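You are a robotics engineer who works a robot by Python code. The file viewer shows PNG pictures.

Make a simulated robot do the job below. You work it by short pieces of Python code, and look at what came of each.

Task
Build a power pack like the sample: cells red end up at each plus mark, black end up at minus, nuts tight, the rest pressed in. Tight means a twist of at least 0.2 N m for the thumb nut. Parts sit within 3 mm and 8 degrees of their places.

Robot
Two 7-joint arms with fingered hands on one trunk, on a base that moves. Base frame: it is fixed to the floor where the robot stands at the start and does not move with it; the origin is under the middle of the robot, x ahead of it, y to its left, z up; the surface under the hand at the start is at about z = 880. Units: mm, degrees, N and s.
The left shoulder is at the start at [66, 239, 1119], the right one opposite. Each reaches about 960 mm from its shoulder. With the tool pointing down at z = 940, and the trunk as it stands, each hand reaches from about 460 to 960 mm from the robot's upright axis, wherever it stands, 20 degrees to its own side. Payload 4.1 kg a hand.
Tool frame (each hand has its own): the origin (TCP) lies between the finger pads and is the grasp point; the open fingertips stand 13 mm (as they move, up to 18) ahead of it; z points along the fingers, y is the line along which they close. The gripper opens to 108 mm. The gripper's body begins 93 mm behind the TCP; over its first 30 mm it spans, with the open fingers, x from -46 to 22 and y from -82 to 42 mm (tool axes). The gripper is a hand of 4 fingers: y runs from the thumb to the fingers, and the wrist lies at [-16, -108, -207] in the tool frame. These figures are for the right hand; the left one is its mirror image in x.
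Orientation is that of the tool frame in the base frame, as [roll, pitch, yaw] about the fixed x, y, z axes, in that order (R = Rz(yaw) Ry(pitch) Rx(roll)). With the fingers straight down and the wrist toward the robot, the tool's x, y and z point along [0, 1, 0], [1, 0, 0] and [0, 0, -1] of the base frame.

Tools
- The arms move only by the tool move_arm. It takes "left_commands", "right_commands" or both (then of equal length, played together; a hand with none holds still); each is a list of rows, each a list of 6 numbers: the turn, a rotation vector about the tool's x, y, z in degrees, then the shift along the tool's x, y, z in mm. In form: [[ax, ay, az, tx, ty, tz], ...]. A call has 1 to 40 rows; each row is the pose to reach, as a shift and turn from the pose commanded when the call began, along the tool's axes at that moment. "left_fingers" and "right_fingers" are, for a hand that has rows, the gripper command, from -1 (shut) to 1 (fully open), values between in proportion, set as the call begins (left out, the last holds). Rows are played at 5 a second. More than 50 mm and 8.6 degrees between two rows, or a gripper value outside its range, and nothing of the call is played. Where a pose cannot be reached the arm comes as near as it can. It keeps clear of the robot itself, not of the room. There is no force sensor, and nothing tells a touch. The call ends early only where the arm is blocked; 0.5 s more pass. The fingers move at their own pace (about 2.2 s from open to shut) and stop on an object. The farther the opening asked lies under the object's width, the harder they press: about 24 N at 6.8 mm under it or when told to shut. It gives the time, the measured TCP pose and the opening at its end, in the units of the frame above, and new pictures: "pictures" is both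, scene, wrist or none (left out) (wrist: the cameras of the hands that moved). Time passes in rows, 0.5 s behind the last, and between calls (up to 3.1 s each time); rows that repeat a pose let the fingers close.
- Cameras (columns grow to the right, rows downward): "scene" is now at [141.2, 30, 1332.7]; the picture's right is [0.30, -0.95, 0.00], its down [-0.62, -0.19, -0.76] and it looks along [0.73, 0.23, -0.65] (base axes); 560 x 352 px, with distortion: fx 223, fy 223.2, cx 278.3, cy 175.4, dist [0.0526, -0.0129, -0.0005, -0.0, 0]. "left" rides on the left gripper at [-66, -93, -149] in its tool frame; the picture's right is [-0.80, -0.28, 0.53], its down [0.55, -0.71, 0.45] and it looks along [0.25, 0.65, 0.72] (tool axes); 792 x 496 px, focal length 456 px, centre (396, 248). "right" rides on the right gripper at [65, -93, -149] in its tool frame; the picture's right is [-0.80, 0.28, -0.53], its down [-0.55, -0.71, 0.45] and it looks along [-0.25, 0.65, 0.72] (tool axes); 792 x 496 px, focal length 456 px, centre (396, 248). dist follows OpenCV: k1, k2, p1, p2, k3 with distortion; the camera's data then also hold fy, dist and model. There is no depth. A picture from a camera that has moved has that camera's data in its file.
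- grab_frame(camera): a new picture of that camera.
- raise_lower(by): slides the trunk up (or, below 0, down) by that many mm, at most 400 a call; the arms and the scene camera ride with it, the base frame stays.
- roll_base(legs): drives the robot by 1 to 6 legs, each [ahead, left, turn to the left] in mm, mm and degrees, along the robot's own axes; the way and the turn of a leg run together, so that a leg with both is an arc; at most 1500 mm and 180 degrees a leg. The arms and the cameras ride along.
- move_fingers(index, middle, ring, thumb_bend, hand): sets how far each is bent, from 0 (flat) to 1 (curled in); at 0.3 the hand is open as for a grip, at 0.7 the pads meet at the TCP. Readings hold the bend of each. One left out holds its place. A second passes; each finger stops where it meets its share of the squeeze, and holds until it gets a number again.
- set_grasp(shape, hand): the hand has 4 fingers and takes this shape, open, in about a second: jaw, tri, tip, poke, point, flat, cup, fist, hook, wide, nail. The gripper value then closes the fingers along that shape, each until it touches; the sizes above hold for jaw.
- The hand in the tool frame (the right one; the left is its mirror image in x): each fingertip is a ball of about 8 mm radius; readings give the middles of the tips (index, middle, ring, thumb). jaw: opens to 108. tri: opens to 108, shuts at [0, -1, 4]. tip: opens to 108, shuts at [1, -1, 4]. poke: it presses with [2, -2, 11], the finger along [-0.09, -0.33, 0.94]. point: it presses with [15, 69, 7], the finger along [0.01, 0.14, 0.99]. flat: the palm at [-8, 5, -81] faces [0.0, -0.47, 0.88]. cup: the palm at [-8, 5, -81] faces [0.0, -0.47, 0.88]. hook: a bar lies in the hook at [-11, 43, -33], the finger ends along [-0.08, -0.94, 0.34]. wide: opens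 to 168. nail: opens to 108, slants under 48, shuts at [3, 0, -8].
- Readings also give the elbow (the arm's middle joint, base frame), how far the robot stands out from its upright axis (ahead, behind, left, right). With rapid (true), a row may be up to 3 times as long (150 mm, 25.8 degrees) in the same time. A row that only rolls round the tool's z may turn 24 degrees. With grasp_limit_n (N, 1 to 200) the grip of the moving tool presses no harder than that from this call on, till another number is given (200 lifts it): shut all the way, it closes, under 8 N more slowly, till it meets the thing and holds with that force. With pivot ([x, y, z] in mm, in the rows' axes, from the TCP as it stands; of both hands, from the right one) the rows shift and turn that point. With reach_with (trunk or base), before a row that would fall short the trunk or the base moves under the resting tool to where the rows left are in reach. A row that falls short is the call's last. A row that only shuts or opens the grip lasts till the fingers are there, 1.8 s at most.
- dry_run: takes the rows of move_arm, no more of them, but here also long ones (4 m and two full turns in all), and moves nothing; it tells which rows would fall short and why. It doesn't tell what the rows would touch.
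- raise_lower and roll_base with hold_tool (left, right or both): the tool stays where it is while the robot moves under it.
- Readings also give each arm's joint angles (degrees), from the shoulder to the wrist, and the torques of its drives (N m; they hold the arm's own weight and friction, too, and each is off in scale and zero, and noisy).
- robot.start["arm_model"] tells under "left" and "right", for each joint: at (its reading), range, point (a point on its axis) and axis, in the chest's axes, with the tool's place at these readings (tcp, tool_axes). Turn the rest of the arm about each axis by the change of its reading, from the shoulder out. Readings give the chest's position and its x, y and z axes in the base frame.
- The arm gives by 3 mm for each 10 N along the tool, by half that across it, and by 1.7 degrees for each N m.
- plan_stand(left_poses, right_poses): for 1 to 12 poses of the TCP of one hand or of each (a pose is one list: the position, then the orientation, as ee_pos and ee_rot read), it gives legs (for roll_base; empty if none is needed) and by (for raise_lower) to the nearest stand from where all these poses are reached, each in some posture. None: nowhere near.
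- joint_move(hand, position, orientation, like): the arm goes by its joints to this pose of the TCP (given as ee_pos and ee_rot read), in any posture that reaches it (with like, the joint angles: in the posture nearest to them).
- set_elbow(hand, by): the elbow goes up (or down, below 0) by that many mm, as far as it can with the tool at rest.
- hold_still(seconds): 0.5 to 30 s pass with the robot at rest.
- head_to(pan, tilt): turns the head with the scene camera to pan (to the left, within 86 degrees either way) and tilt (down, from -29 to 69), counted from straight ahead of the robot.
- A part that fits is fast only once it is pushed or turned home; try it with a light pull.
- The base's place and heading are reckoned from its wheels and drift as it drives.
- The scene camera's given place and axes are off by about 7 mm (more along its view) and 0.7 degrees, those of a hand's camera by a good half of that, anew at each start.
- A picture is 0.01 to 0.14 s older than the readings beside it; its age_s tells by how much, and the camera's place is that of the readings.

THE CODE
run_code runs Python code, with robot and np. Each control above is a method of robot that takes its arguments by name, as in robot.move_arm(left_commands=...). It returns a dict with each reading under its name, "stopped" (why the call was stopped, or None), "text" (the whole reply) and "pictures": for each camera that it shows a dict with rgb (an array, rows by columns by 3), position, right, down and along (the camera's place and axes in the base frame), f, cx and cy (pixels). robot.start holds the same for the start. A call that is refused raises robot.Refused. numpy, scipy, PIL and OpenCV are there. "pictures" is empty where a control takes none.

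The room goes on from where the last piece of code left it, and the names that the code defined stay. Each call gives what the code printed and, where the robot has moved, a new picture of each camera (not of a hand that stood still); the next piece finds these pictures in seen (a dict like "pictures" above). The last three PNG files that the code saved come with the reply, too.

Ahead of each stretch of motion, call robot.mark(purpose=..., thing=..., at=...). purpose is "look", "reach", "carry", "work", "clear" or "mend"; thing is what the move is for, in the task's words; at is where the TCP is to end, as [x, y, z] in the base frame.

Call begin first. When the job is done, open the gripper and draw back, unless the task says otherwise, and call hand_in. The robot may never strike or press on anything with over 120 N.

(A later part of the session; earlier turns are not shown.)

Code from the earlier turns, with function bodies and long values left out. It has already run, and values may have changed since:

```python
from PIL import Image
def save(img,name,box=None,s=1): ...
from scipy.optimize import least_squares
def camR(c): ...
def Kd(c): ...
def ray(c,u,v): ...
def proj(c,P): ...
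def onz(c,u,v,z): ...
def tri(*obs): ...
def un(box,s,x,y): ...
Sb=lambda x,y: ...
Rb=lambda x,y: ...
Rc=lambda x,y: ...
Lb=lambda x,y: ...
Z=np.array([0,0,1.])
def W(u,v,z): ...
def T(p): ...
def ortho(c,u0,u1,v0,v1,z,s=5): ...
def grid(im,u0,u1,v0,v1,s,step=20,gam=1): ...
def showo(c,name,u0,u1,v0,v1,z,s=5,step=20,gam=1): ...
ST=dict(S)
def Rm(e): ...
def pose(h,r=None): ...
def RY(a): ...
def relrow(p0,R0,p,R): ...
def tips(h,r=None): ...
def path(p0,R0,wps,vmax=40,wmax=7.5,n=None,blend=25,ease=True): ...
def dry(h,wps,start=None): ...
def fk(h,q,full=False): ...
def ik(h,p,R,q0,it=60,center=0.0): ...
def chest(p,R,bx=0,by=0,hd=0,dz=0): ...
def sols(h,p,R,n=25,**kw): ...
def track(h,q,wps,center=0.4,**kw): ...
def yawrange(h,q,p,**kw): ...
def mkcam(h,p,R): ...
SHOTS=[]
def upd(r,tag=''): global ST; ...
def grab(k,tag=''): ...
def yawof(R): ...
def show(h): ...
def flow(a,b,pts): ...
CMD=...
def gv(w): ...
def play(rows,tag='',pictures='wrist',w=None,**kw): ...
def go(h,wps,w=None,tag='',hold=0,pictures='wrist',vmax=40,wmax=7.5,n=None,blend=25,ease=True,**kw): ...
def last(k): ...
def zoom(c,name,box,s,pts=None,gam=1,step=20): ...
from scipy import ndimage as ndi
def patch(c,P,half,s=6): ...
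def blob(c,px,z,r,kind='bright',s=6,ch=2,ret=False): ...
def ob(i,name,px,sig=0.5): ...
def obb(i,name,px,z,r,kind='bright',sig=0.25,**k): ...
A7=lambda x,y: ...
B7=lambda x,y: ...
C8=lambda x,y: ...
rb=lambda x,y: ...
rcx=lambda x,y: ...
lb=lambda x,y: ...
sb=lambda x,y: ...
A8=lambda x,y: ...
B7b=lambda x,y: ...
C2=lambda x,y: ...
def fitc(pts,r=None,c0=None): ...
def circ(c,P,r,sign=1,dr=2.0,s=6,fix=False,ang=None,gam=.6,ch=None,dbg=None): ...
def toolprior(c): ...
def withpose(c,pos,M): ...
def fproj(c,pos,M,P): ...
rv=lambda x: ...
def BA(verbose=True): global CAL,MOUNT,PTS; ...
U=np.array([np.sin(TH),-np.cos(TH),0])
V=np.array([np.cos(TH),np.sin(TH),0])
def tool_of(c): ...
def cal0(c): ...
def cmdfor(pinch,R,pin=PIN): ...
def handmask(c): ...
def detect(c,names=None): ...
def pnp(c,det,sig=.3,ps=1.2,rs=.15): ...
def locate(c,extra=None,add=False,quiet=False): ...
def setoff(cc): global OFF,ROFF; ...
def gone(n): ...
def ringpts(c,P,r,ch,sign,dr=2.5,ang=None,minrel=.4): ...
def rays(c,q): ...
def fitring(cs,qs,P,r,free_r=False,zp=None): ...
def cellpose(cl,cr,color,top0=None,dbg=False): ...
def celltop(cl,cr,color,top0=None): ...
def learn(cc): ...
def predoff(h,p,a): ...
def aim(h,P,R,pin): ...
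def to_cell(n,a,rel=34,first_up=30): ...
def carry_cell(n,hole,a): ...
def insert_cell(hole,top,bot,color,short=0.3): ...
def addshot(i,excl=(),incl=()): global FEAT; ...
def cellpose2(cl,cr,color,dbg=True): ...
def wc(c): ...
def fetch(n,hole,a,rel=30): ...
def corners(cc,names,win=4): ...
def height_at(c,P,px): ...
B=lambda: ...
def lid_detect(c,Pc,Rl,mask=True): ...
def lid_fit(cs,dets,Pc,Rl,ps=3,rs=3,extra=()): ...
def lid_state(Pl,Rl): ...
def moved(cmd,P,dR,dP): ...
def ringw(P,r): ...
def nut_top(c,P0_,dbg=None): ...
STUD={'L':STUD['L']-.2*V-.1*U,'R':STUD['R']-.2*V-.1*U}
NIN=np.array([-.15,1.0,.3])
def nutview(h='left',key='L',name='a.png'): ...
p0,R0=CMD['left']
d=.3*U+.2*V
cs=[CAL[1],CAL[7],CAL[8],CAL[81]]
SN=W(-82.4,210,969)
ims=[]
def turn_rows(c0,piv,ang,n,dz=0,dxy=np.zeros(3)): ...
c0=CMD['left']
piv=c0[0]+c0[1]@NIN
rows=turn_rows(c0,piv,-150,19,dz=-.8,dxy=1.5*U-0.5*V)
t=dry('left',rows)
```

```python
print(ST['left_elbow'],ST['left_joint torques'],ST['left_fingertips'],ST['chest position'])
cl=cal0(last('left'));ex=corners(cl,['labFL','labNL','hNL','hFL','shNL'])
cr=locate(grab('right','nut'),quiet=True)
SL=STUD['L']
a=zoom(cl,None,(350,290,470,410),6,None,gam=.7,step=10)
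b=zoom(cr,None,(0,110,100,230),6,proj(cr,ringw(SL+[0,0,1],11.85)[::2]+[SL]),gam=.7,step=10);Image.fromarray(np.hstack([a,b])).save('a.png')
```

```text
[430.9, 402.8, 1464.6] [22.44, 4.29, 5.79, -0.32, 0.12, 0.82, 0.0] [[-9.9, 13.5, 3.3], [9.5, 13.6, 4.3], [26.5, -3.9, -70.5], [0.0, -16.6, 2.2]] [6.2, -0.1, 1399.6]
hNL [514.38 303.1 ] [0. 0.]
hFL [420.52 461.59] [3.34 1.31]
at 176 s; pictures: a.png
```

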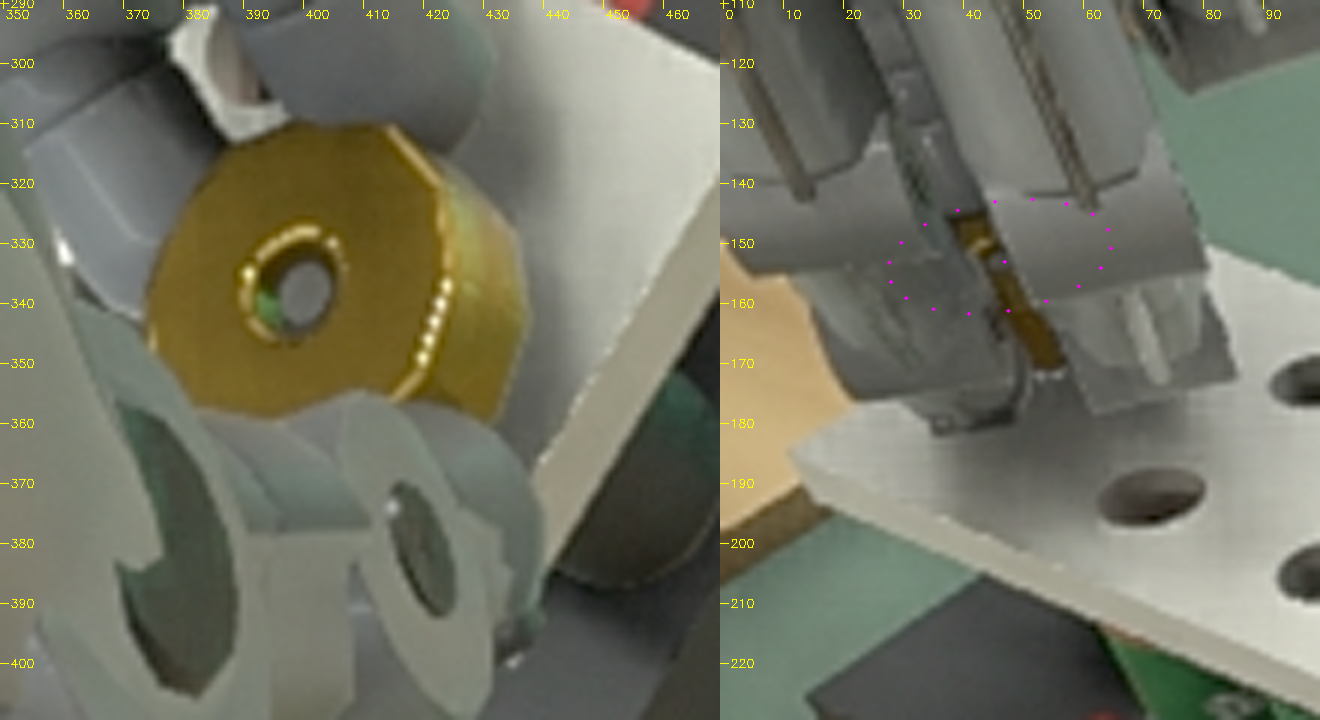

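```python
c1=CMD['left']
def roll_rows(c0,ang,n,pre=0):
    w=np.ones(n);w[0]=.65;w[-1]=.5;s=np.cumsum(w)/w.sum()
    return [c0]*pre+[(c0[0],c0[1]@rv([0,0,-ang*x])) for x in s]
rows=roll_rows(c1,150,8,pre=2)
play({'left':rows},'back1',w={'left':34})
cl=locate(last('left'));cr=locate(grab('right','nut'),quiet=True)
def nutz(cl,cr,key,z=971.5,name='a.png'):
    P=np.r_[STUD[key][:2],z];q=proj(cr,P)[0].astype(int);ql=proj(cl,P)[0].astype(int)
    a=zoom(cl,None,(ql[0]-45,ql[1]-45,ql[0]+55,ql[1]+55),7,proj(cl,ringw(P,11.85)[::2]+[P]+ringw(STUD[key],2.3)[::4]),gam=.7,step=10)
    b=zoom(cr,None,(max(q[0]-35,0),q[1]-30,max(q[0]-35,0)+70,q[1]+40),10,proj(cr,ringw(P,11.85)[::2]+[P]),gam=.7,step=10);Image.fromarray(np.hstack([a,b])).save(name)
nutz(cl,cr,'L')
```

```text
left n=10 t=179.4 cmd [-80.79   1.33 968.53] yaw 30.1 err [ 0.06 -0.53  1.27] [-0.3   0.13 -0.01] w=35.4 tips [-9.5, 25.4, 4.0] [1.7, -25.4, 2.9] q [46, 42, -78, 118, 25, -108, 130]
["left joints allow a turn about the tool's z of: [360.0, -40.0]"]
loc left#93 n=13/13 rms 0.11 tool [-81.5   -0.69 969.93] yaw 30.08 sd [0.06 0.05 0.16] tool-cmd [-0.7  -2.02  1.39] [-0.39  0.25 -0.06] ['pN1', 'pN3', 'sp1', 'sp3', 'mN4', 'qF1', 'qF2', 'qF3', 'qF4', 'qN1', 'qN2', 'qN3', 'qN4'] []
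at 179 s; pictures: scene, left, a.png
```

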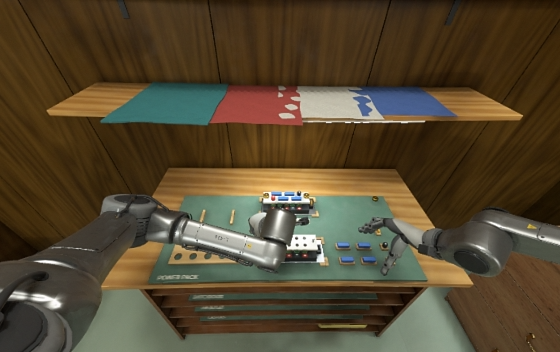

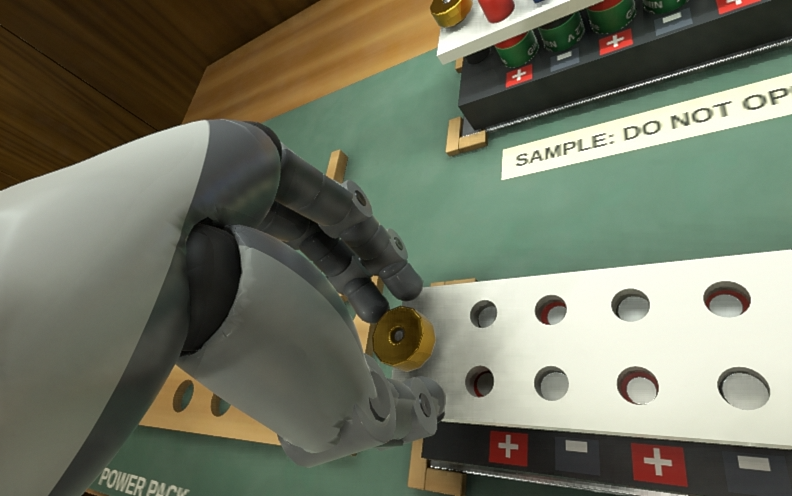

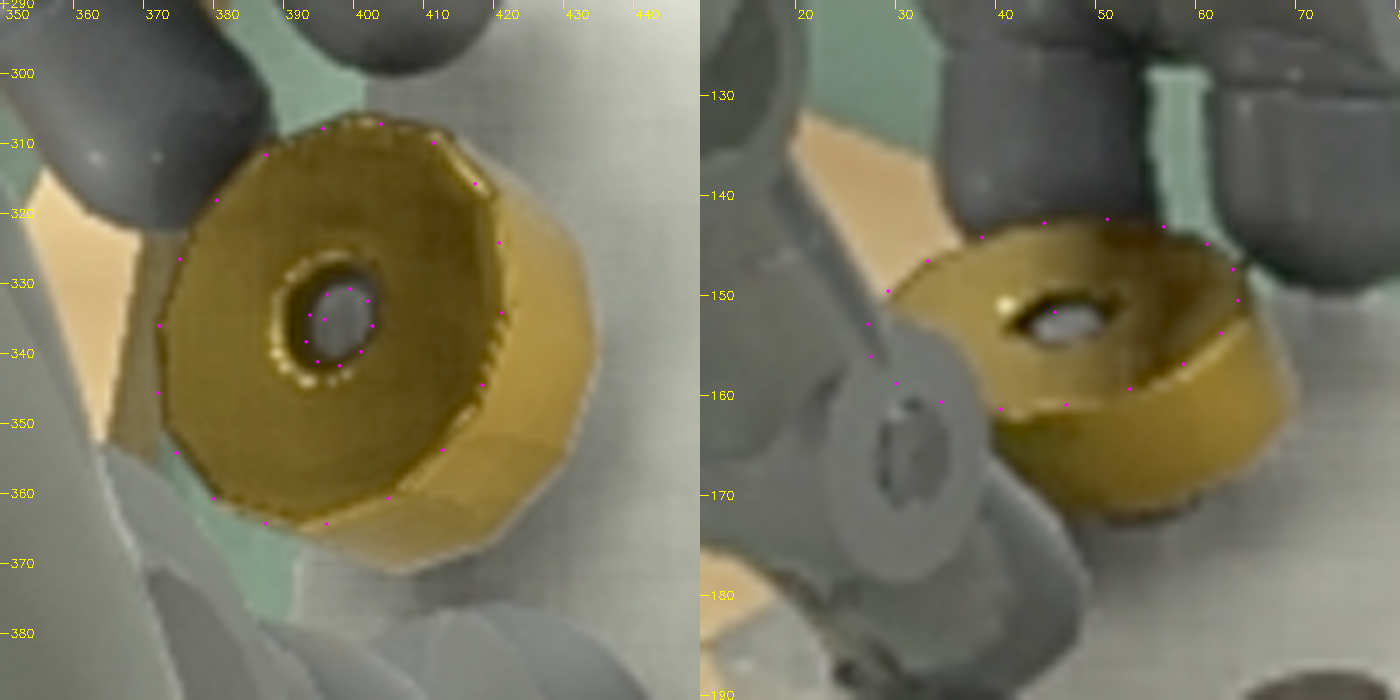

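```python
def stroke(h,ang=150,force=14,nt=10,nb=8,pics=False,back=True):
    c0=CMD[h]
    play({h:roll_rows(c0,-ang,nt,pre=4)},'turn','wrist' if pics else 'none',w={h:0},grasp_limit_n=force)
    if back: play({h:roll_rows(CMD[h],ang,nb,pre=2)},'back','wrist',w={h:34})
def nutmeas(c,key,z=971):
    P=np.r_[STUD[key][:2],z];dbg=[]
    P2,r,q=circ(c,P,11.85,sign=0,ch=[1,.3,-1.3],gam=1,dr=2.2,fix=True,ang=np.degrees(np.arctan2(-(c['position']-P)@V,-(c['position']-P)@U))+np.arange(-88,89,3))
    zz,e=height_at(c,P,proj(c,P2)[0]);return round(zz,2),round(e,2),round(q,2)
print(nutmeas(cl,'L'),nutmeas(cr,'L'))
for k in range(2):
    stroke('left')
    cl=locate(last('left'),quiet=True);cr=locate(grab('right','nut'),quiet=True);print('  nut z',nutmeas(cl,'L'),nutmeas(cr,'L'))
nutz(cl,cr,'L')
```

```text
(np.float64(971.44), np.float64(0.49), np.float64(0.68)) (np.float64(971.02), np.float64(0.29), np.float64(0.36))
left n=14 t=183.3 cmd [-80.79   1.33 968.53] yaw -119.9 err [-2.84 -1.37 -0.13] [-0.02 -0.02 -0.31] w=17.9 tips [-9.2, 13.4, 4.7] [0.0, -17.2, 2.7] q [90, 49, -142, 94, 14, 29, 41]
["left joints allow a turn about the tool's z of: [270.0, -190.0]"]
left n=10 t=186.6 cmd [-80.79   1.33 968.53] yaw 30.1 err [ 0.07 -1.8  -0.03] [-0.35  0.21  0.19] w=33.9 tips [-9.6, 24.8, 4.2] [2.2, -25.4, 3.3] q [50, 44, -83, 119, 28, -106, 135]
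["left joints allow a turn about the tool's z of: [360.0, -40.0]"]
  nut z (np.float64(970.94), np.float64(0.57), np.float64(0.73)) (np.float64(970.91), np.float64(0.18), np.float64(0.29))
left n=14 t=190.8 cmd [-80.79   1.33 968.53] yaw -119.9 err [-0.47 -1.52  0.17] [-0.16 -0.05 -0.21] w=15.1 tips [-10.5, 14.3, 3.4] [0.0, -18.3, 2.3] q [88, 51, -138, 93, 7, 29, 47]
["left joints allow a turn about the tool's z of: [270.0, -190.0]"]
left n=10 t=194.3 cmd [-80.79   1.33 968.53] yaw 30.1 err [-0.03 -1.13 -0.53] [-0.18 -0.27 -0.01] w=34.9 tips [-9.6, 25.2, 4.1] [1.6, -26.2, 3.5] q [54, 45, -88, 120, 31, -103, 139]
["left joints allow a turn about the tool's z of: [360.0, -40.0]"]
  nut z (np.float64(970.44), np.float64(0.51), np.float64(0.71)) (np.float64(970.43), np.float64(0.42), np.float64(0.41))
at 194 s; pictures: scene, a.png
```

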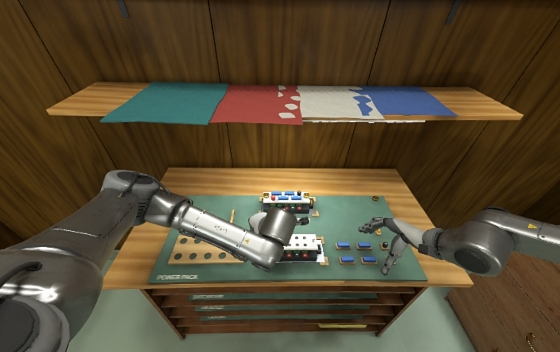

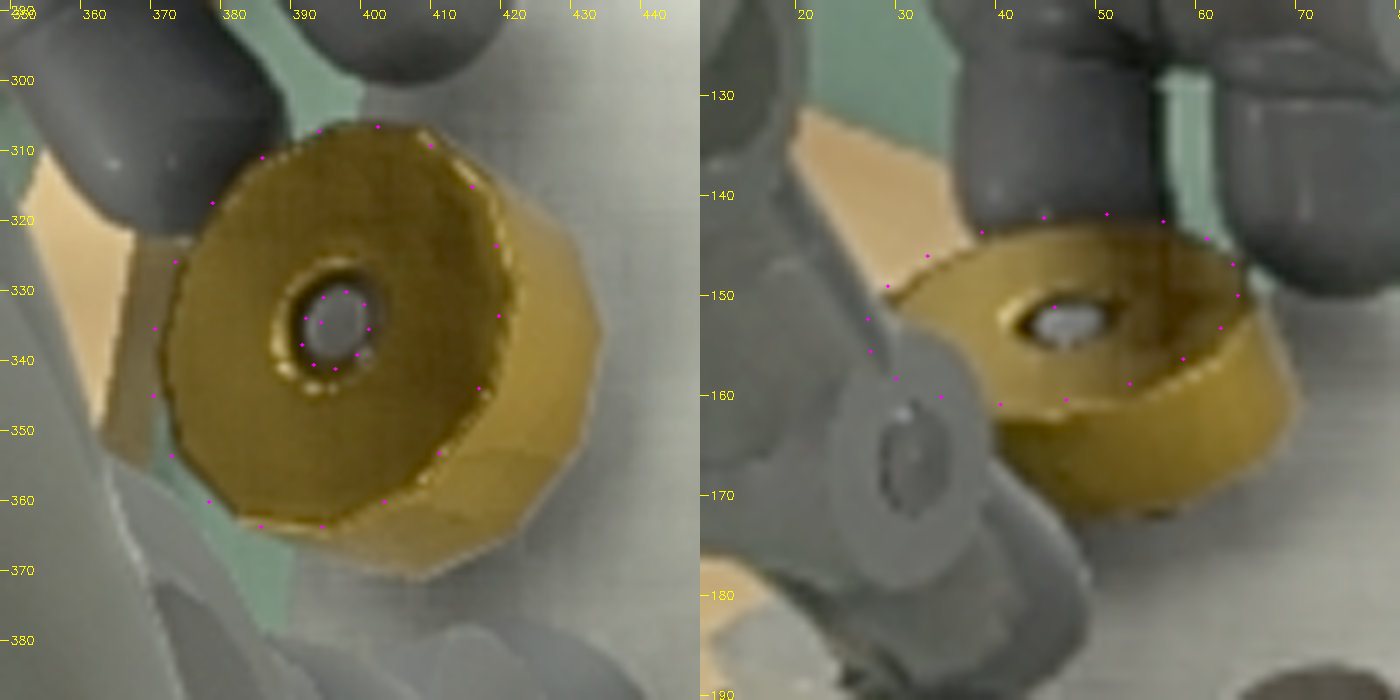

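```python
def stroke(h,ang=150,force=14,nt=10,nb=8,pics=False,back=True,dz=0,dxy=np.zeros(3)):
    c0=(CMD[h][0]+Z*dz+dxy,CMD[h][1])
    play({h:roll_rows(c0,-ang,nt,pre=4)},'turn','wrist' if pics else 'none',w={h:0},grasp_limit_n=force)
    if back: play({h:roll_rows(CMD[h],ang,nb,pre=2)},'back','wrist',w={h:34})
for k in range(3):
    stroke('left',dz=-.3,dxy=.15*(V-U)*.7)
    cl=locate(last('left'),quiet=True);cr=locate(grab('right','nut'),quiet=True);print('  nut z',nutmeas(cl,'L',969.5),nutmeas(cr,'L',969.5),T(tool_of(cl)[0]))
    if ST['left_joint angles'][6]>160: break
nutz(cl,cr,'L',969)
```

```text
left n=14 t=198.5 cmd [-80.9    1.44 968.23] yaw -119.9 err [-2.14 -1.25  1.17] [ 0.06 -0.07 -0.11] w=14.7 tips [-10.3, 14.1, 4.4] [0.0, -17.0, 2.7] q [86, 53, -135, 92, 1, 30, 52]
["left joints allow a turn about the tool's z of: [270.0, -190.0]"]
left n=10 t=202.0 cmd [-80.9    1.44 968.23] yaw 30.1 err [-0.24 -2.19  0.07] [-0.01 -0.17  0.09] w=34.3 tips [-10.2, 24.3, 4.9] [2.5, -26.1, 3.0] q [59, 46, -93, 121, 34, -101, 143]
["left joints allow a turn about the tool's z of: [360.0, -40.0]"]
  nut z (np.float64(970.19), np.float64(0.53), np.float64(0.76)) (np.float64(969.67), np.float64(0.54), np.float64(0.47)) [-81.81  -0.34 968.7 ]
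left n=14 t=206.2 cmd [-81.     1.54 967.93] yaw -119.9 err [-1.43 -1.45  0.27] [-0.37  0.18 -0.21] w=16.0 tips [-8.7, 13.2, 4.3] [-0.4, -18.0, 3.0] q [84, 53, -132, 91, -4, 31, 56]
["left joints allow a turn about the tool's z of: [270.0, -190.0]"]
left n=10 t=209.7 cmd [-81.     1.54 967.93] yaw 30.1 err [ 0.06 -2.36 -0.33] [-0.21  0.18  0.19] w=34.4 tips [-9.4, 24.5, 3.6] [1.7, -24.3, 3.0] q [58, 46, -92, 120, 34, -101, 142]
["left joints allow a turn about the tool's z of: [360.0, -40.0]"]
  nut z (np.float64(969.65), np.float64(0.47), np.float64(0.85)) (np.float64(969.66), np.float64(0.3), np.float64(0.37)) [-82.22   0.7  969.45]
left n=14 t=213.8 cmd [-81.11   1.65 967.63] yaw -119.9 err [-0.98 -1.14  0.67] [ 0.19 -0.25 -0.41] w=16.7 tips [-8.4, 15.1, 3.8] [0.4, -18.0, 3.4] q [84, 53, -132, 91, -4, 31, 55]
["left joints allow a turn about the tool's z of: [270.0, -190.0]"]
left n=10 t=217.3 cmd [-81.11   1.65 967.63] yaw 30.1 err [ 0.84 -3.63  0.67] [-0.11  0.    0.09] w=34.0 tips [-9.2, 23.9, 5.6] [1.9, -25.3, 3.4] q [58, 46, -93, 120, 34, -101, 143]
["left joints allow a turn about the tool's z of: [360.0, -40.0]"]
  nut z (np.float64(969.3), np.float64(0.51), np.float64(0.8)) (np.float64(968.81), np.float64(0.45), np.float64(0.44)) [-82.13  -0.62 968.82]
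at 217 s; pictures: scene, a.png
```

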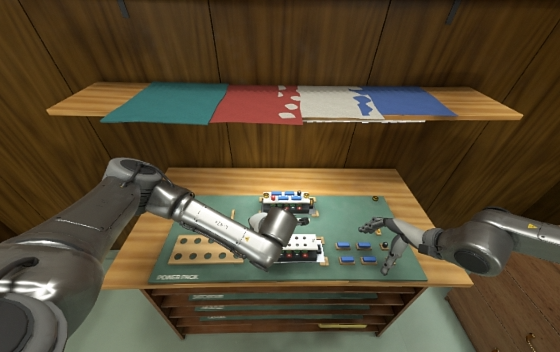

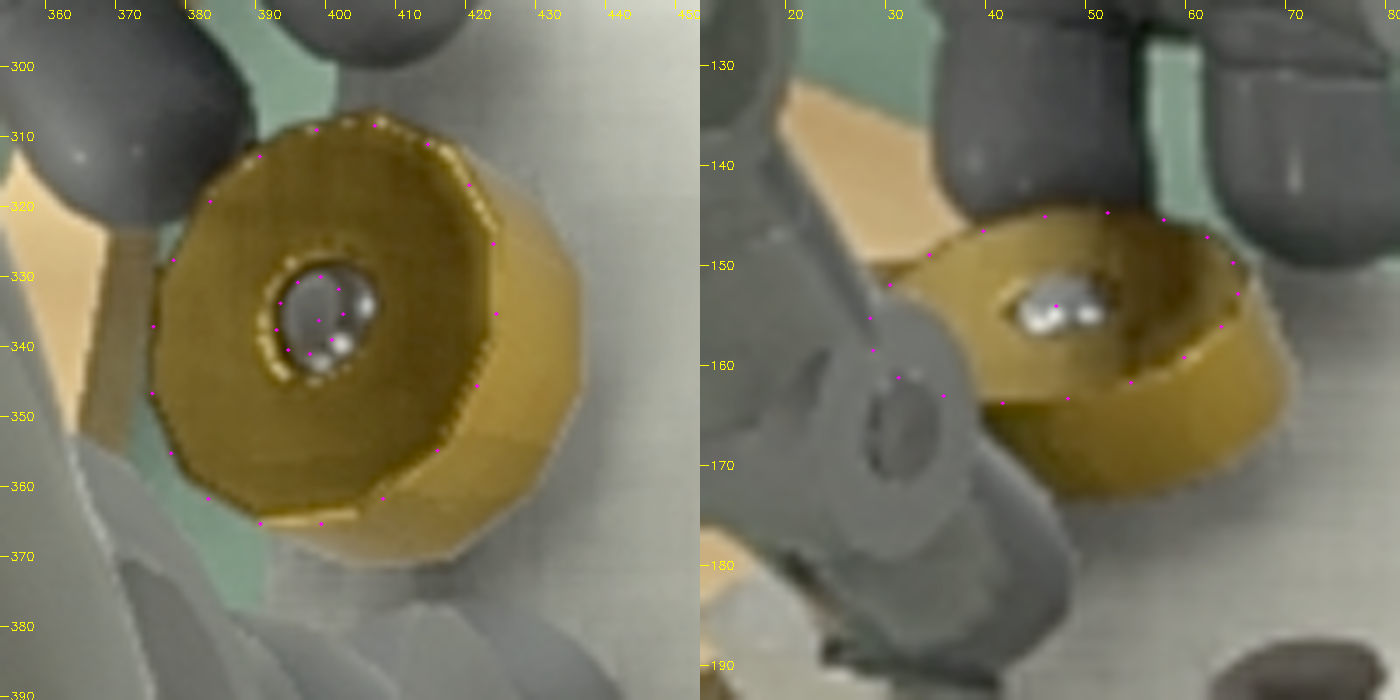

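```python
def nutphase(c,key,z):
    """angle (mod 30, table frame) of the nut's corners, from the far half of its top outline"""
    P=np.r_[STUD[key][:2],z];a0=np.degrees(np.arctan2(-(c['position']-P)@V,-(c['position']-P)@U))
    ang=a0+np.arange(-90,91,1.5);P2,r,q=circ(c,P,11.85,sign=0,ch=[1,.3,-1.3],gam=1,dr=2.2,fix=True,ang=ang)
    s=10;im,t=patch(c,P2,15,s);g=ndi.gaussian_filter(im@np.array([1,.3,-1.3]),1.5);n=g.shape[0];A=np.radians(ang);rs=np.arange(10.8,13,.02)
    G=np.abs(np.gradient(ndi.map_coordinates(g,[(n-1)/2-np.outer(np.sin(A),rs)*s,(n-1)/2+np.outer(np.cos(A),rs)*s],order=1),axis=1))
    k=G.argmax(1);ok=(k>0)&(k<len(rs)-1)&(G.max(1)>.4*np.median(G.max(1)));A=A[ok];rr=rs[k][ok]
    M=np.c_[np.ones(len(A)),np.cos(A),np.sin(A),np.cos(2*A),np.sin(2*A),np.cos(12*A),np.sin(12*A)]
    x=least_squares(lambda x:M@x-rr,np.r_[11.85,np.zeros(6)],loss='cauchy',f_scale=.1).x
    return round(np.degrees(np.arctan2(x[6],x[5]))/12%30,1),round(np.hypot(x[5],x[6]),2)
hist=[c for c in SHOTS if c['cam']=='left' and c['tag'] in('back','back1')]
for c in hist:
    cc=CAL[c['id']];z=nutmeas(cc,'L',970.3)[0];print(c['id'],z,nutphase(cc,'L',z))
for k in range(2):
    stroke('left',ang=160,nt=11,force=200,dz=-.15)
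    cl=locate(last('left'),quiet=True);cr=locate(grab('right','nut'),quiet=True);z=nutmeas(cl,'L',968.6);print('  nut z',z,nutmeas(cr,'L',968.6),nutphase(cl,'L',z[0]),T(tool_of(cl)[0]))
nutz(cl,cr,'L',968.5)
```

```text
93 971.63 (np.float64(3.3), np.float64(0.17))
95 970.99 (np.float64(11.8), np.float64(0.2))
97 970.56 (np.float64(9.6), np.float64(0.18))
99 970.12 (np.float64(8.0), np.float64(0.1))
101 969.56 (np.float64(17.9), np.float64(0.18))
103 969.22 (np.float64(21.7), np.float64(0.19))
left n=15 t=221.6 cmd [-81.11   1.65 967.48] yaw -129.9 err [-2.68 -2.8   0.12] [ 0.18  0.09 -0.41] w=13.7 tips [-8.7, 12.7, 3.8] [-0.2, -17.1, 2.5] q [84, 51, -130, 86, -11, 39, 55]
["left joints allow a turn about the tool's z of: [260.0, -200.0]"]
left n=10 t=225.7 cmd [-81.11   1.65 967.48] yaw 30.1 err [ 0.44 -0.97 -0.28] [-0.07  0.14 -0.11] w=35.4 tips [-9.2, 24.5, 3.7] [1.6, -26.0, 3.0] q [62, 46, -97, 120, 35, -99, 145]
["left joints allow a turn about the tool's z of: [360.0, -40.0]"]
  nut z (np.float64(968.81), np.float64(0.51), np.float64(0.76)) (np.float64(968.83), np.float64(0.39), np.float64(0.37)) (np.float64(9.0), np.float64(0.16)) [-81.4    0.58 967.74]
left n=15 t=229.8 cmd [-81.11   1.65 967.33] yaw -129.9 err [-1.58 -2.   -0.53] [ 0.05 -0.06 -0.11] w=13.8 tips [-8.9, 12.7, 4.4] [0.5, -16.8, 2.7] q [82, 51, -129, 85, -12, 39, 55]
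["left joints allow a turn about the tool's z of: [260.0, -200.0]"]
left n=10 t=233.3 cmd [-81.11   1.65 967.33] yaw 30.1 err [-0.25 -2.12  2.37] [-0.26  0.26  0.09] w=35.6 tips [-9.2, 24.5, 3.6] [2.4, -25.9, 2.7] q [61, 45, -97, 119, 35, -99, 145]
["left joints allow a turn about the tool's z of: [360.0, -40.0]"]
  nut z (np.float64(968.5), np.float64(0.51), np.float64(0.76)) (np.float64(968.42), np.float64(0.64), np.float64(0.25)) (np.float64(6.6), np.float64(0.2)) [-81.67  -0.27 968.56]
at 233 s; pictures: scene, a.png
```

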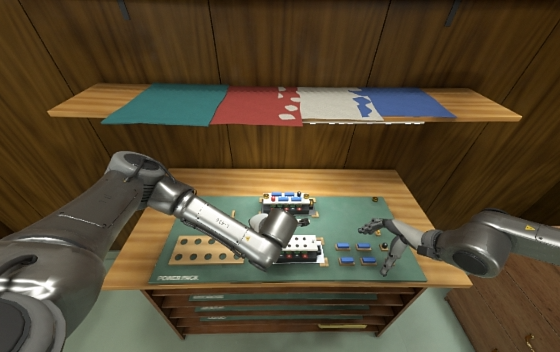

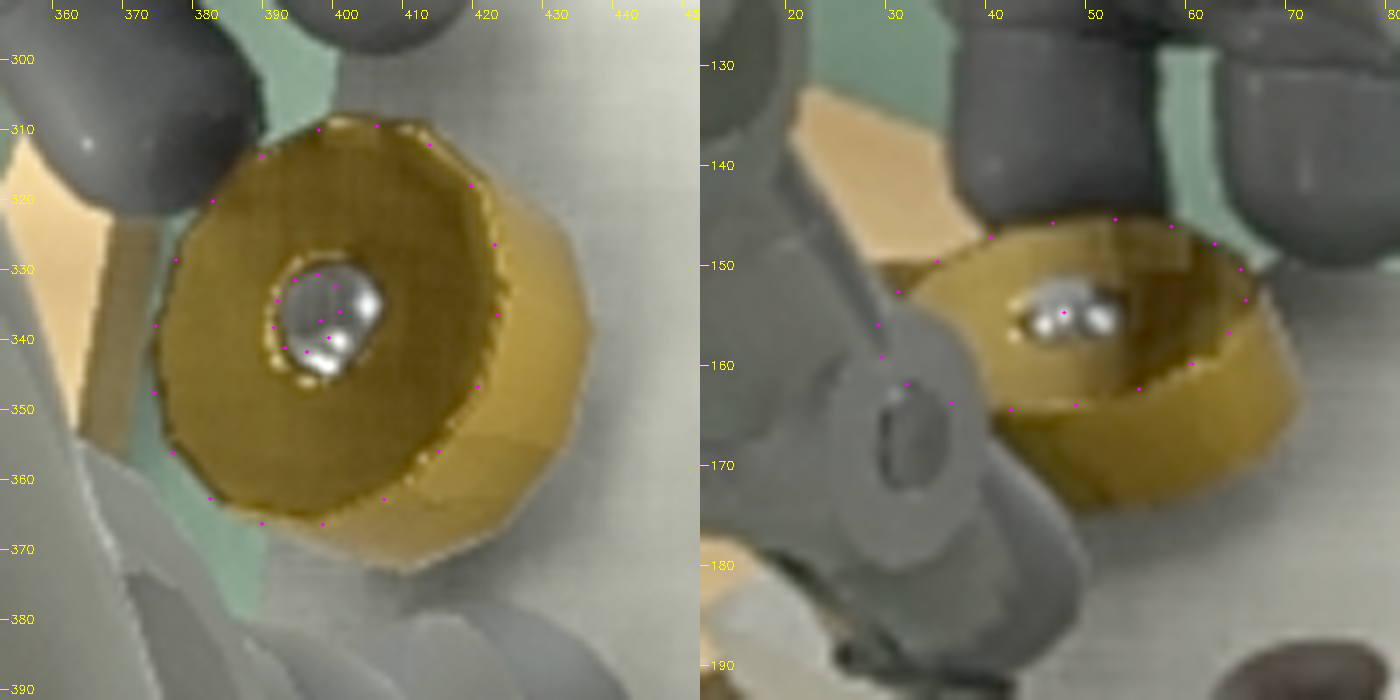

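```python
stroke('left',ang=160,nt=12,force=200,dz=-.1,pics=True,back=False)
print(ST['left_joint torques'],ST['left_fingertips']);cE=last('left')
play({'left':roll_rows(CMD['left'],160,8,pre=2)},'back','wrist',w={'left':34})
cl=locate(last('left'),quiet=True);cr=locate(grab('right','nut'),quiet=True);z=nutmeas(cl,'L',968.2);print('  nut z',z,nutmeas(cr,'L',968.2),nutphase(cl,'L',z[0]),T(tool_of(cl)[0]))
nutz(cl,cr,'L',968)
c1_=[c for c in SHOTS if c['tag']=='turn1'][0]
Image.fromarray(np.hstack([zoom(c,None,(340,270,470,420),5,gam=.7) for c in (c1_,cE)])).save('b.png')
```

```text
left n=16 t=237.8 cmd [-81.11   1.65 967.23] yaw -129.9 err [-2.43 -1.72 -0.43] [-0.31 -0.02 -0.31] w=14.6 tips [-8.3, 12.8, 4.3] [0.4, -16.9, 2.8] q [82, 51, -129, 85, -12, 39, 55]
["left joints allow a turn about the tool's z of: [260.0, -200.0]"]
[26.19, 5.24, 8.42, -0.22, 1.16, 0.45, -0.25] [[-8.3, 12.8, 4.3], [9.7, 14.3, 3.9], [26.3, -6.2, -70.8], [0.4, -16.9, 2.8]]
left n=10 t=241.5 cmd [-81.11   1.65 967.23] yaw 30.1 err [-1.01 -1.55  0.57] [-0.15 -0.13 -0.01] w=33.5 tips [-9.0, 23.5, 5.6] [1.9, -25.8, 3.0] q [60, 45, -96, 119, 34, -99, 145]
["left joints allow a turn about the tool's z of: [360.0, -40.0]"]
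  nut z (np.float64(968.03), np.float64(0.55), np.float64(0.85)) (np.float64(967.9), np.float64(0.44), np.float64(0.36)) (np.float64(27.2), np.float64(0.17)) [-81.65  -0.01 967.8 ]
at 241 s; pictures: scene, a.png, b.png
```

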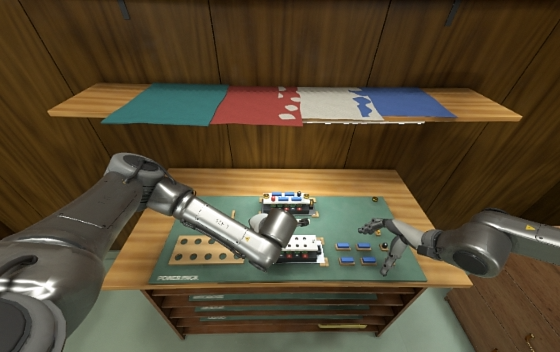

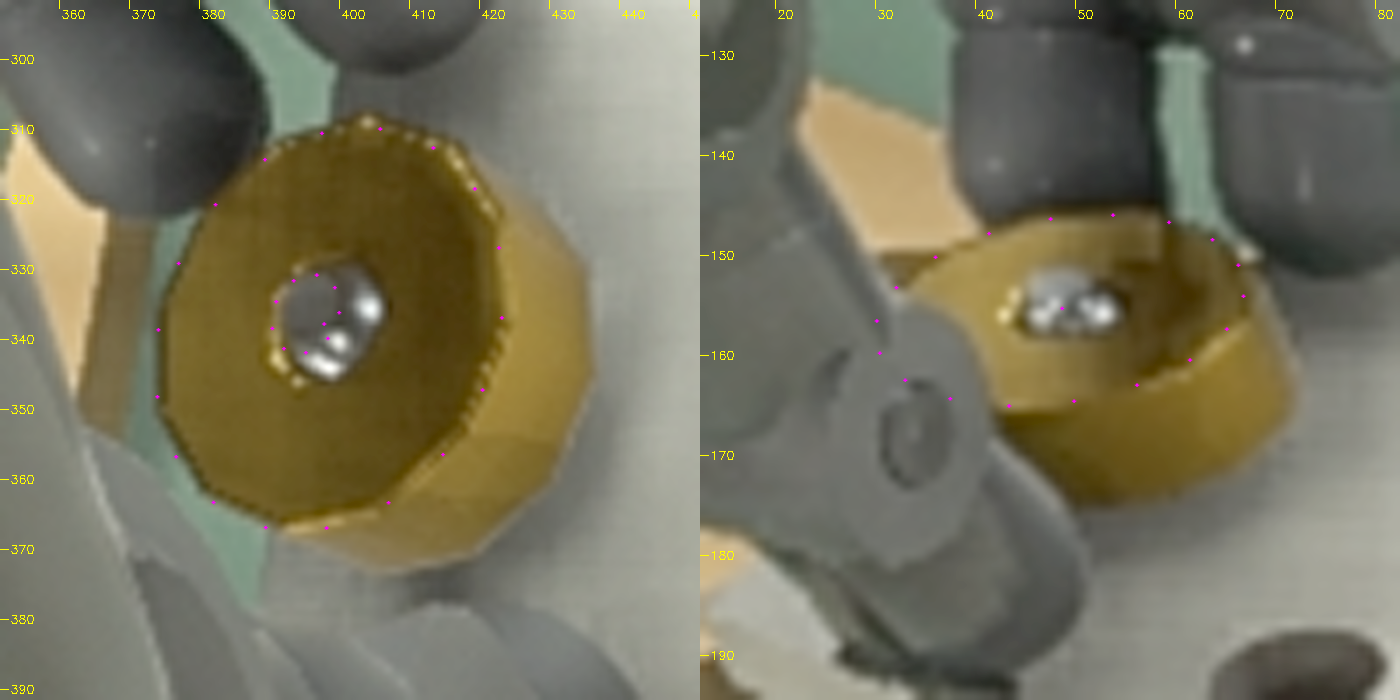

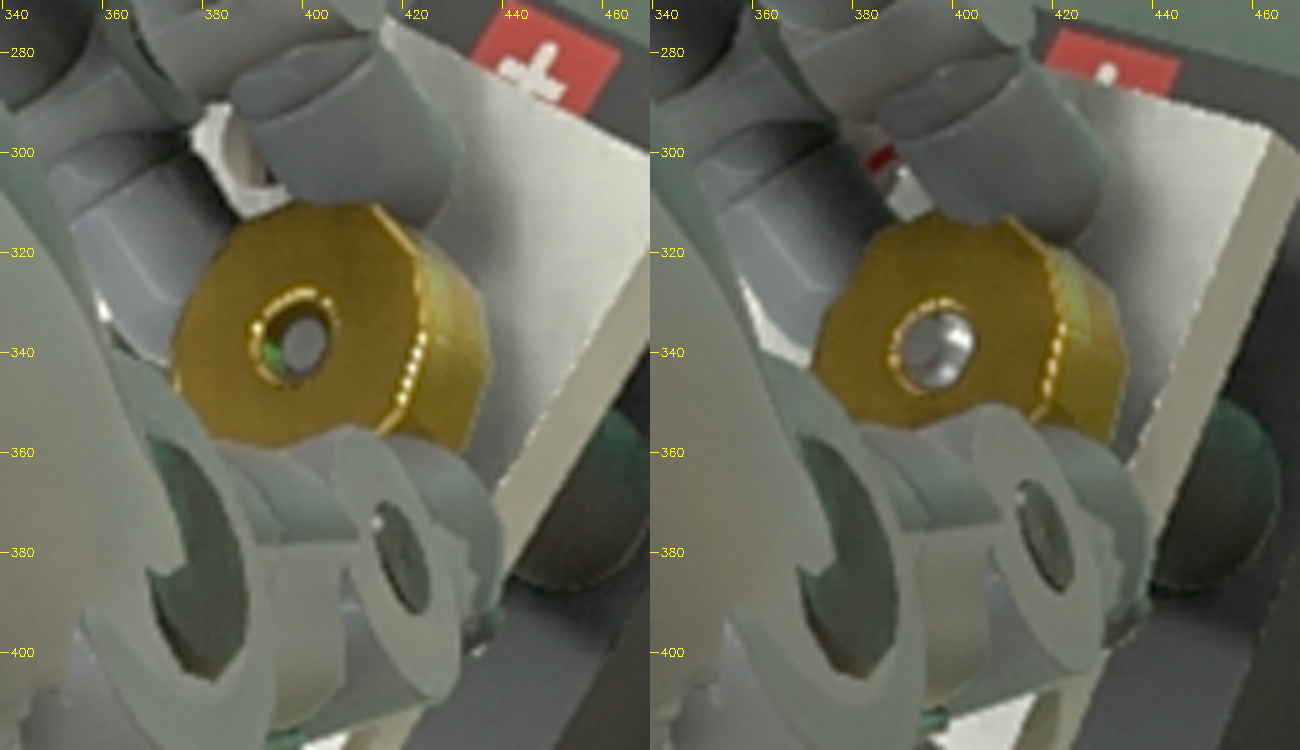

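```python
def tight_stroke(ang,nt,nb):
    global cl,cr
    stroke('left',ang=ang,nt=nt,force=200,pics=True,back=False)
    print(ST['left_joint torques'],ST['left_fingertips']);cE=last('left')
    play({'left':roll_rows(CMD['left'],ang,nb,pre=2)},'back','wrist',w={'left':34})
    cl=locate(last('left'),quiet=True);cr=locate(grab('right','nut'),quiet=True);z=nutmeas(cl,'L',967.8);print('  nut z',z,nutmeas(cr,'L',967.8),nutphase(cl,'L',z[0]),T(tool_of(cl)[0]))
    nutz(cl,cr,'L',968);zoom(cE,'b.png',(340,270,470,420),5,gam=.7)
tight_stroke(105,9,6)
```

```text
left n=13 t=245.4 cmd [-81.11   1.65 967.23] yaw -74.9 err [-1.21 -0.86 -1.03] [-0.33  0.11 -0.22] w=15.2 tips [-10.0, 14.2, 4.4] [-0.4, -16.4, 1.9] q [73, 62, -120, 109, 3, -9, 76]
["left joints allow a turn about the tool's z of: [310.0, -140.0]"]
[22.74, 6.63, 9.36, 1.79, -0.43, 0.27, -0.02] [[-10.0, 14.2, 4.4], [8.7, 14.6, 4.5], [27.5, -4.9, -71.0], [-0.4, -16.4, 1.9]]
left n=8 t=248.4 cmd [-81.11   1.65 967.23] yaw 30.1 err [-0.77  0.16  0.27] [-0.02  0.06 -0.11] w=36.1 tips [-10.3, 24.3, 4.1] [2.3, -25.4, 3.7] q [60, 46, -96, 120, 34, -99, 144]
["left joints allow a turn about the tool's z of: [360.0, -40.0]"]
  nut z (np.float64(967.77), np.float64(0.5), np.float64(0.93)) (np.float64(967.73), np.float64(0.66), np.float64(0.27)) (np.float64(17.5), np.float64(0.15)) [-82.15   0.53 968.31]
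at 248 s; pictures: scene, a.png, b.png
```

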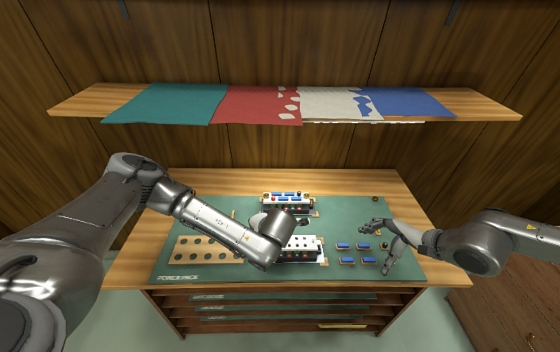

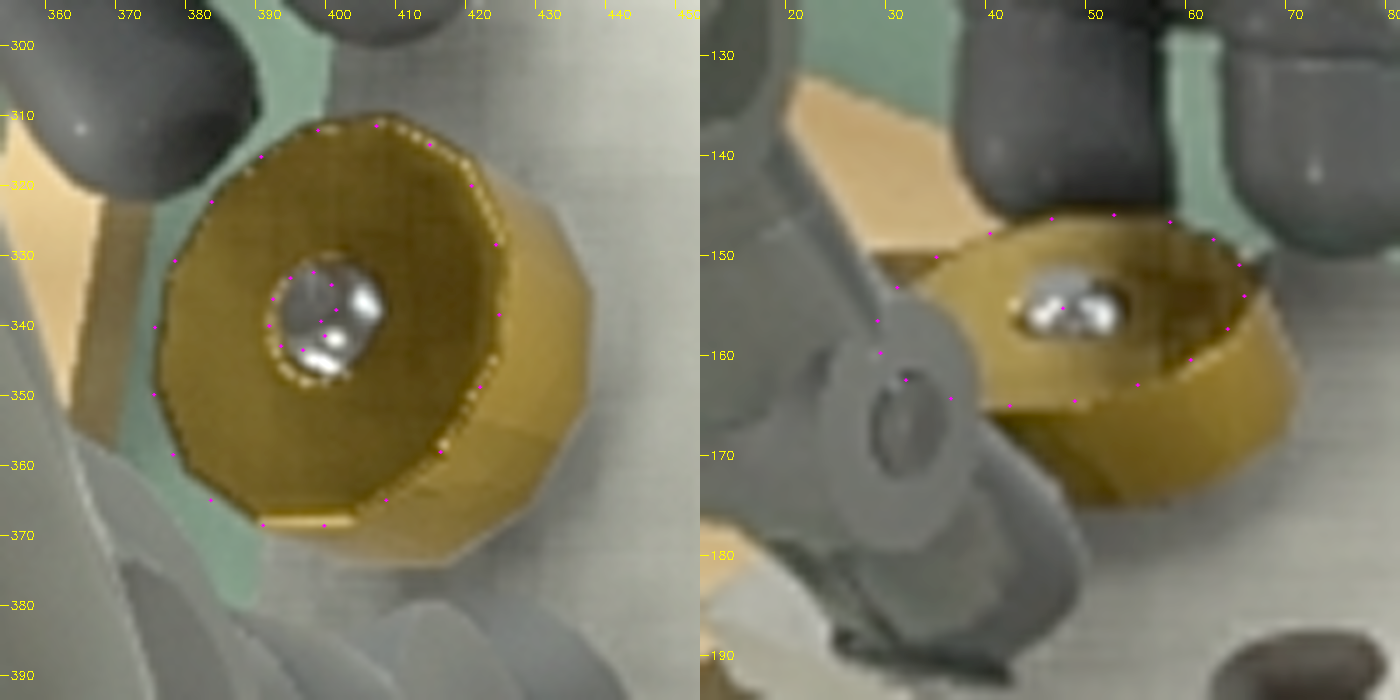

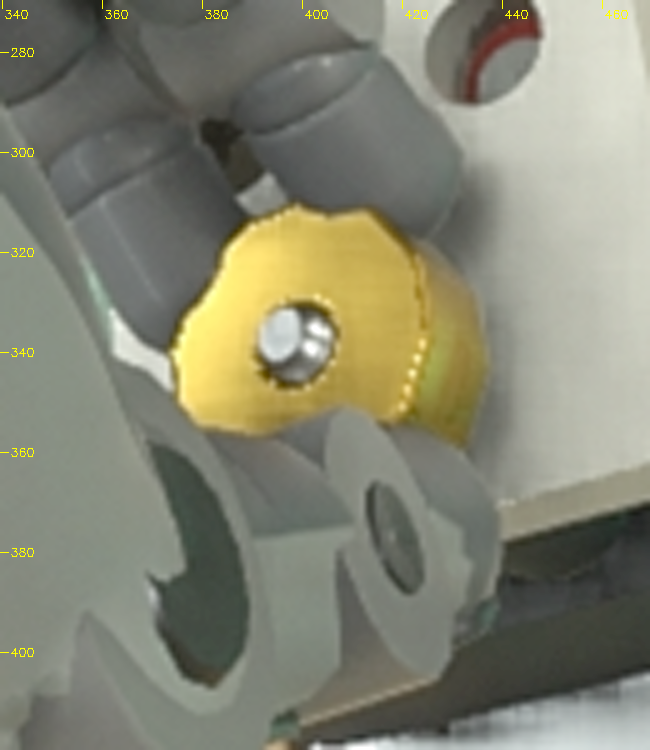

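```python
tight_stroke(105,9,6)
```

```text
left n=13 t=252.3 cmd [-81.11   1.65 967.23] yaw -74.9 err [-1.55 -0.64 -0.33] [0.09 0.12 0.49] w=14.8 tips [-10.0, 15.6, 4.4] [-0.2, -16.1, 2.4] q [73, 63, -120, 109, 1, -10, 78]
["left joints allow a turn about the tool's z of: [310.0, -140.0]"]
[19.95, 4.75, 7.73, 3.45, -0.61, 0.99, -0.24] [[-10.0, 15.6, 4.4], [10.5, 12.5, 2.9], [27.8, -5.7, -70.5], [-0.2, -16.1, 2.4]]
left n=8 t=255.4 cmd [-81.11   1.65 967.23] yaw 30.1 err [ 0.6  -1.13 -0.73] [-0.18 -0.27 -0.21] w=35.3 tips [-8.6, 24.6, 3.7] [2.0, -25.2, 3.3] q [60, 46, -95, 120, 34, -99, 144]
["left joints allow a turn about the tool's z of: [360.0, -40.0]"]
  nut z (np.float64(967.89), np.float64(0.61), np.float64(0.9)) (np.float64(967.56), np.float64(0.23), np.float64(0.24)) (np.float64(5.5), np.float64(0.15)) [-81.52  -0.24 967.92]
at 255 s; pictures: scene, a.png, b.png
```

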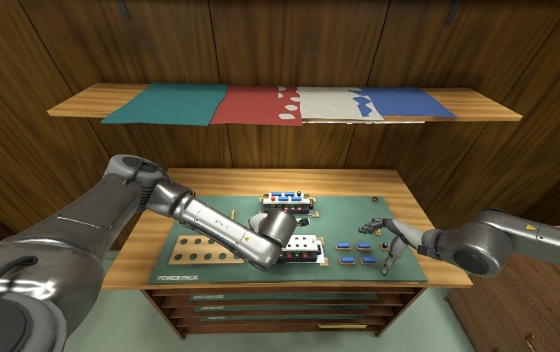

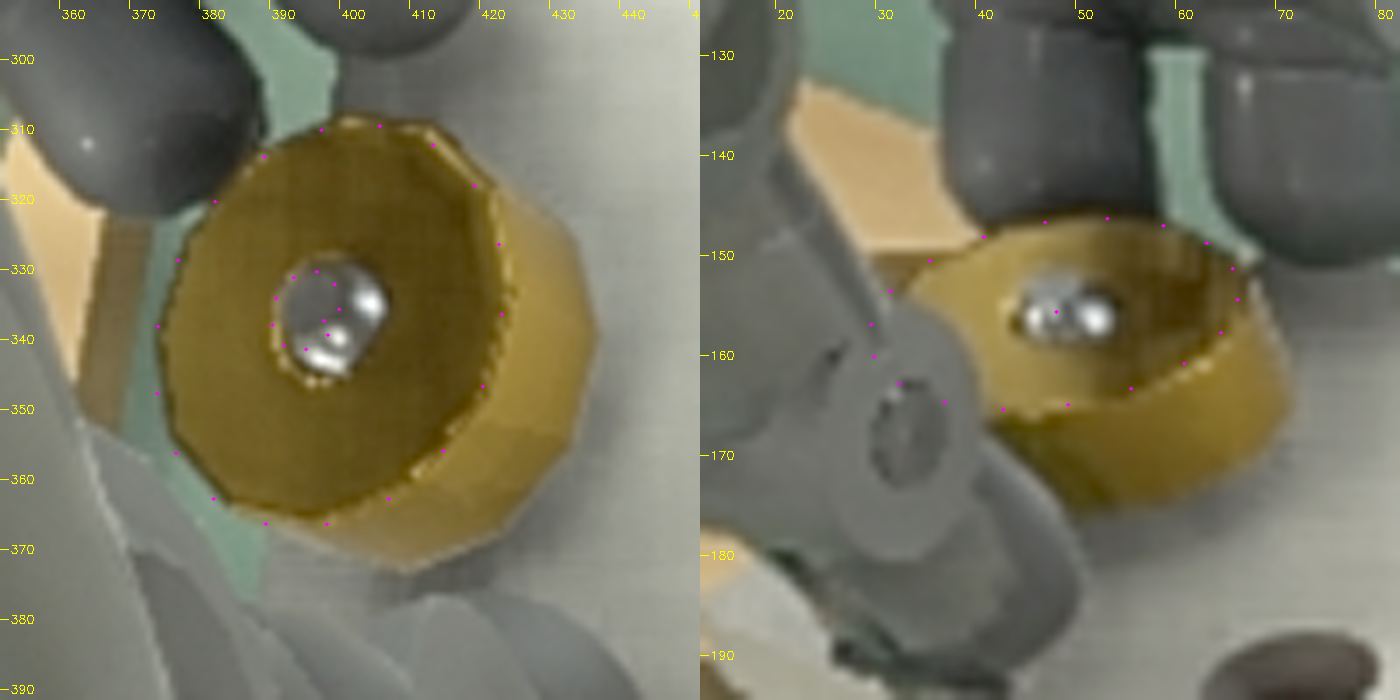

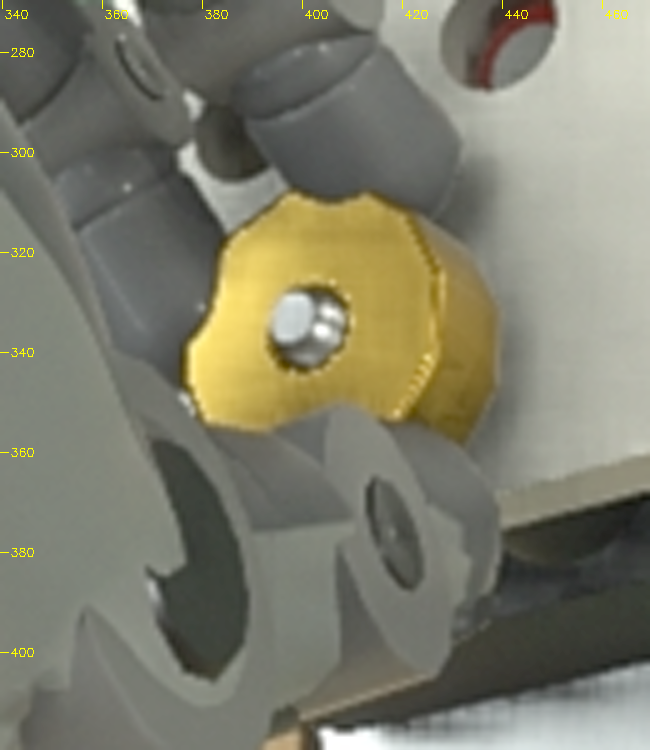

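```python
stroke('left',ang=40,nt=6,force=200,pics=True,back=False);tq1=ST['left_joint torques'];a1=locate(last('left'))
robot.mark(purpose='clear',thing='left thumb nut',at=list(CMD['left'][0]))
play({'left':[CMD['left']]*3},'let go',w={'left':40});tq2=ST['left_joint torques'];a2=locate(last('left'))
print('spring back',yawof(tool_of(a1)[1])-yawof(tool_of(a2)[1]),np.array(tq1)-tq2)
z=nutmeas(a2,'L',967.8);print(z,nutphase(a2,'L',z[0]))
```

```text
left n=10 t=258.9 cmd [-81.11   1.65 967.23] yaw -9.9 err [ 2.83 -3.65 -0.33] [ 0.01  0.04 -0.01] w=16.1 tips [-8.9, 10.7, 2.5] [-0.2, -13.3, 1.9] q [63, 55, -106, 123, 14, -72, 118]
["left joints allow a turn about the tool's z of: [360.0, -80.0]"]
loc left#118 n=17/17 rms 0.24 tool [-78.07  -2.19 967.47] yaw -9.63 sd [0.09 0.05 0.18] tool-cmd [ 3.04 -3.84  0.24] [-0.03  0.04  0.24] ['pN1', 'pN3', 'pN5', 'sp1', 'sp3', 'sp5', 'mN4', 'qF1', 'qF2', 'qF3', 'qF4', 'qF5', 'qN1', 'qN2', 'qN3', 'qN4', 'qN5'] []
left n=3 t=260.6 cmd [-81.11   1.65 967.23] yaw -9.9 err [ 0.41 -1.7   1.47] [-0.08  0.05 -0.21] w=40.3 tips [-8.7, 28.1, 3.5] [2.1, -29.5, 2.8] q [63, 56, -106, 123, 14, -71, 117]
["left joints allow a turn about the tool's z of: [360.0, -80.0]"]
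loc left#119 n=17/17 rms 0.20 tool [-80.68   0.13 968.44] yaw -9.94 sd [0.09 0.05 0.17] tool-cmd [ 0.43 -1.52  1.21] [-0.05  0.01 -0.07] ['pN1', 'pN3', 'pN5', 'sp1', 'sp3', 'sp5', 'mN4', 'qF1', 'qF2', 'qF3', 'qF4', 'qF5', 'qN1', 'qN2', 'qN3', 'qN4', 'qN5'] []
spring back 0.31114200509293966 [ 1.37  3.62 -0.76 -2.11  0.07 -1.17 -0.5 ]
(np.float64(968.32), np.float64(0.36), np.float64(0.93)) (np.float64(2.1), np.float64(0.18))
at 261 s; pictures: scene, left
```

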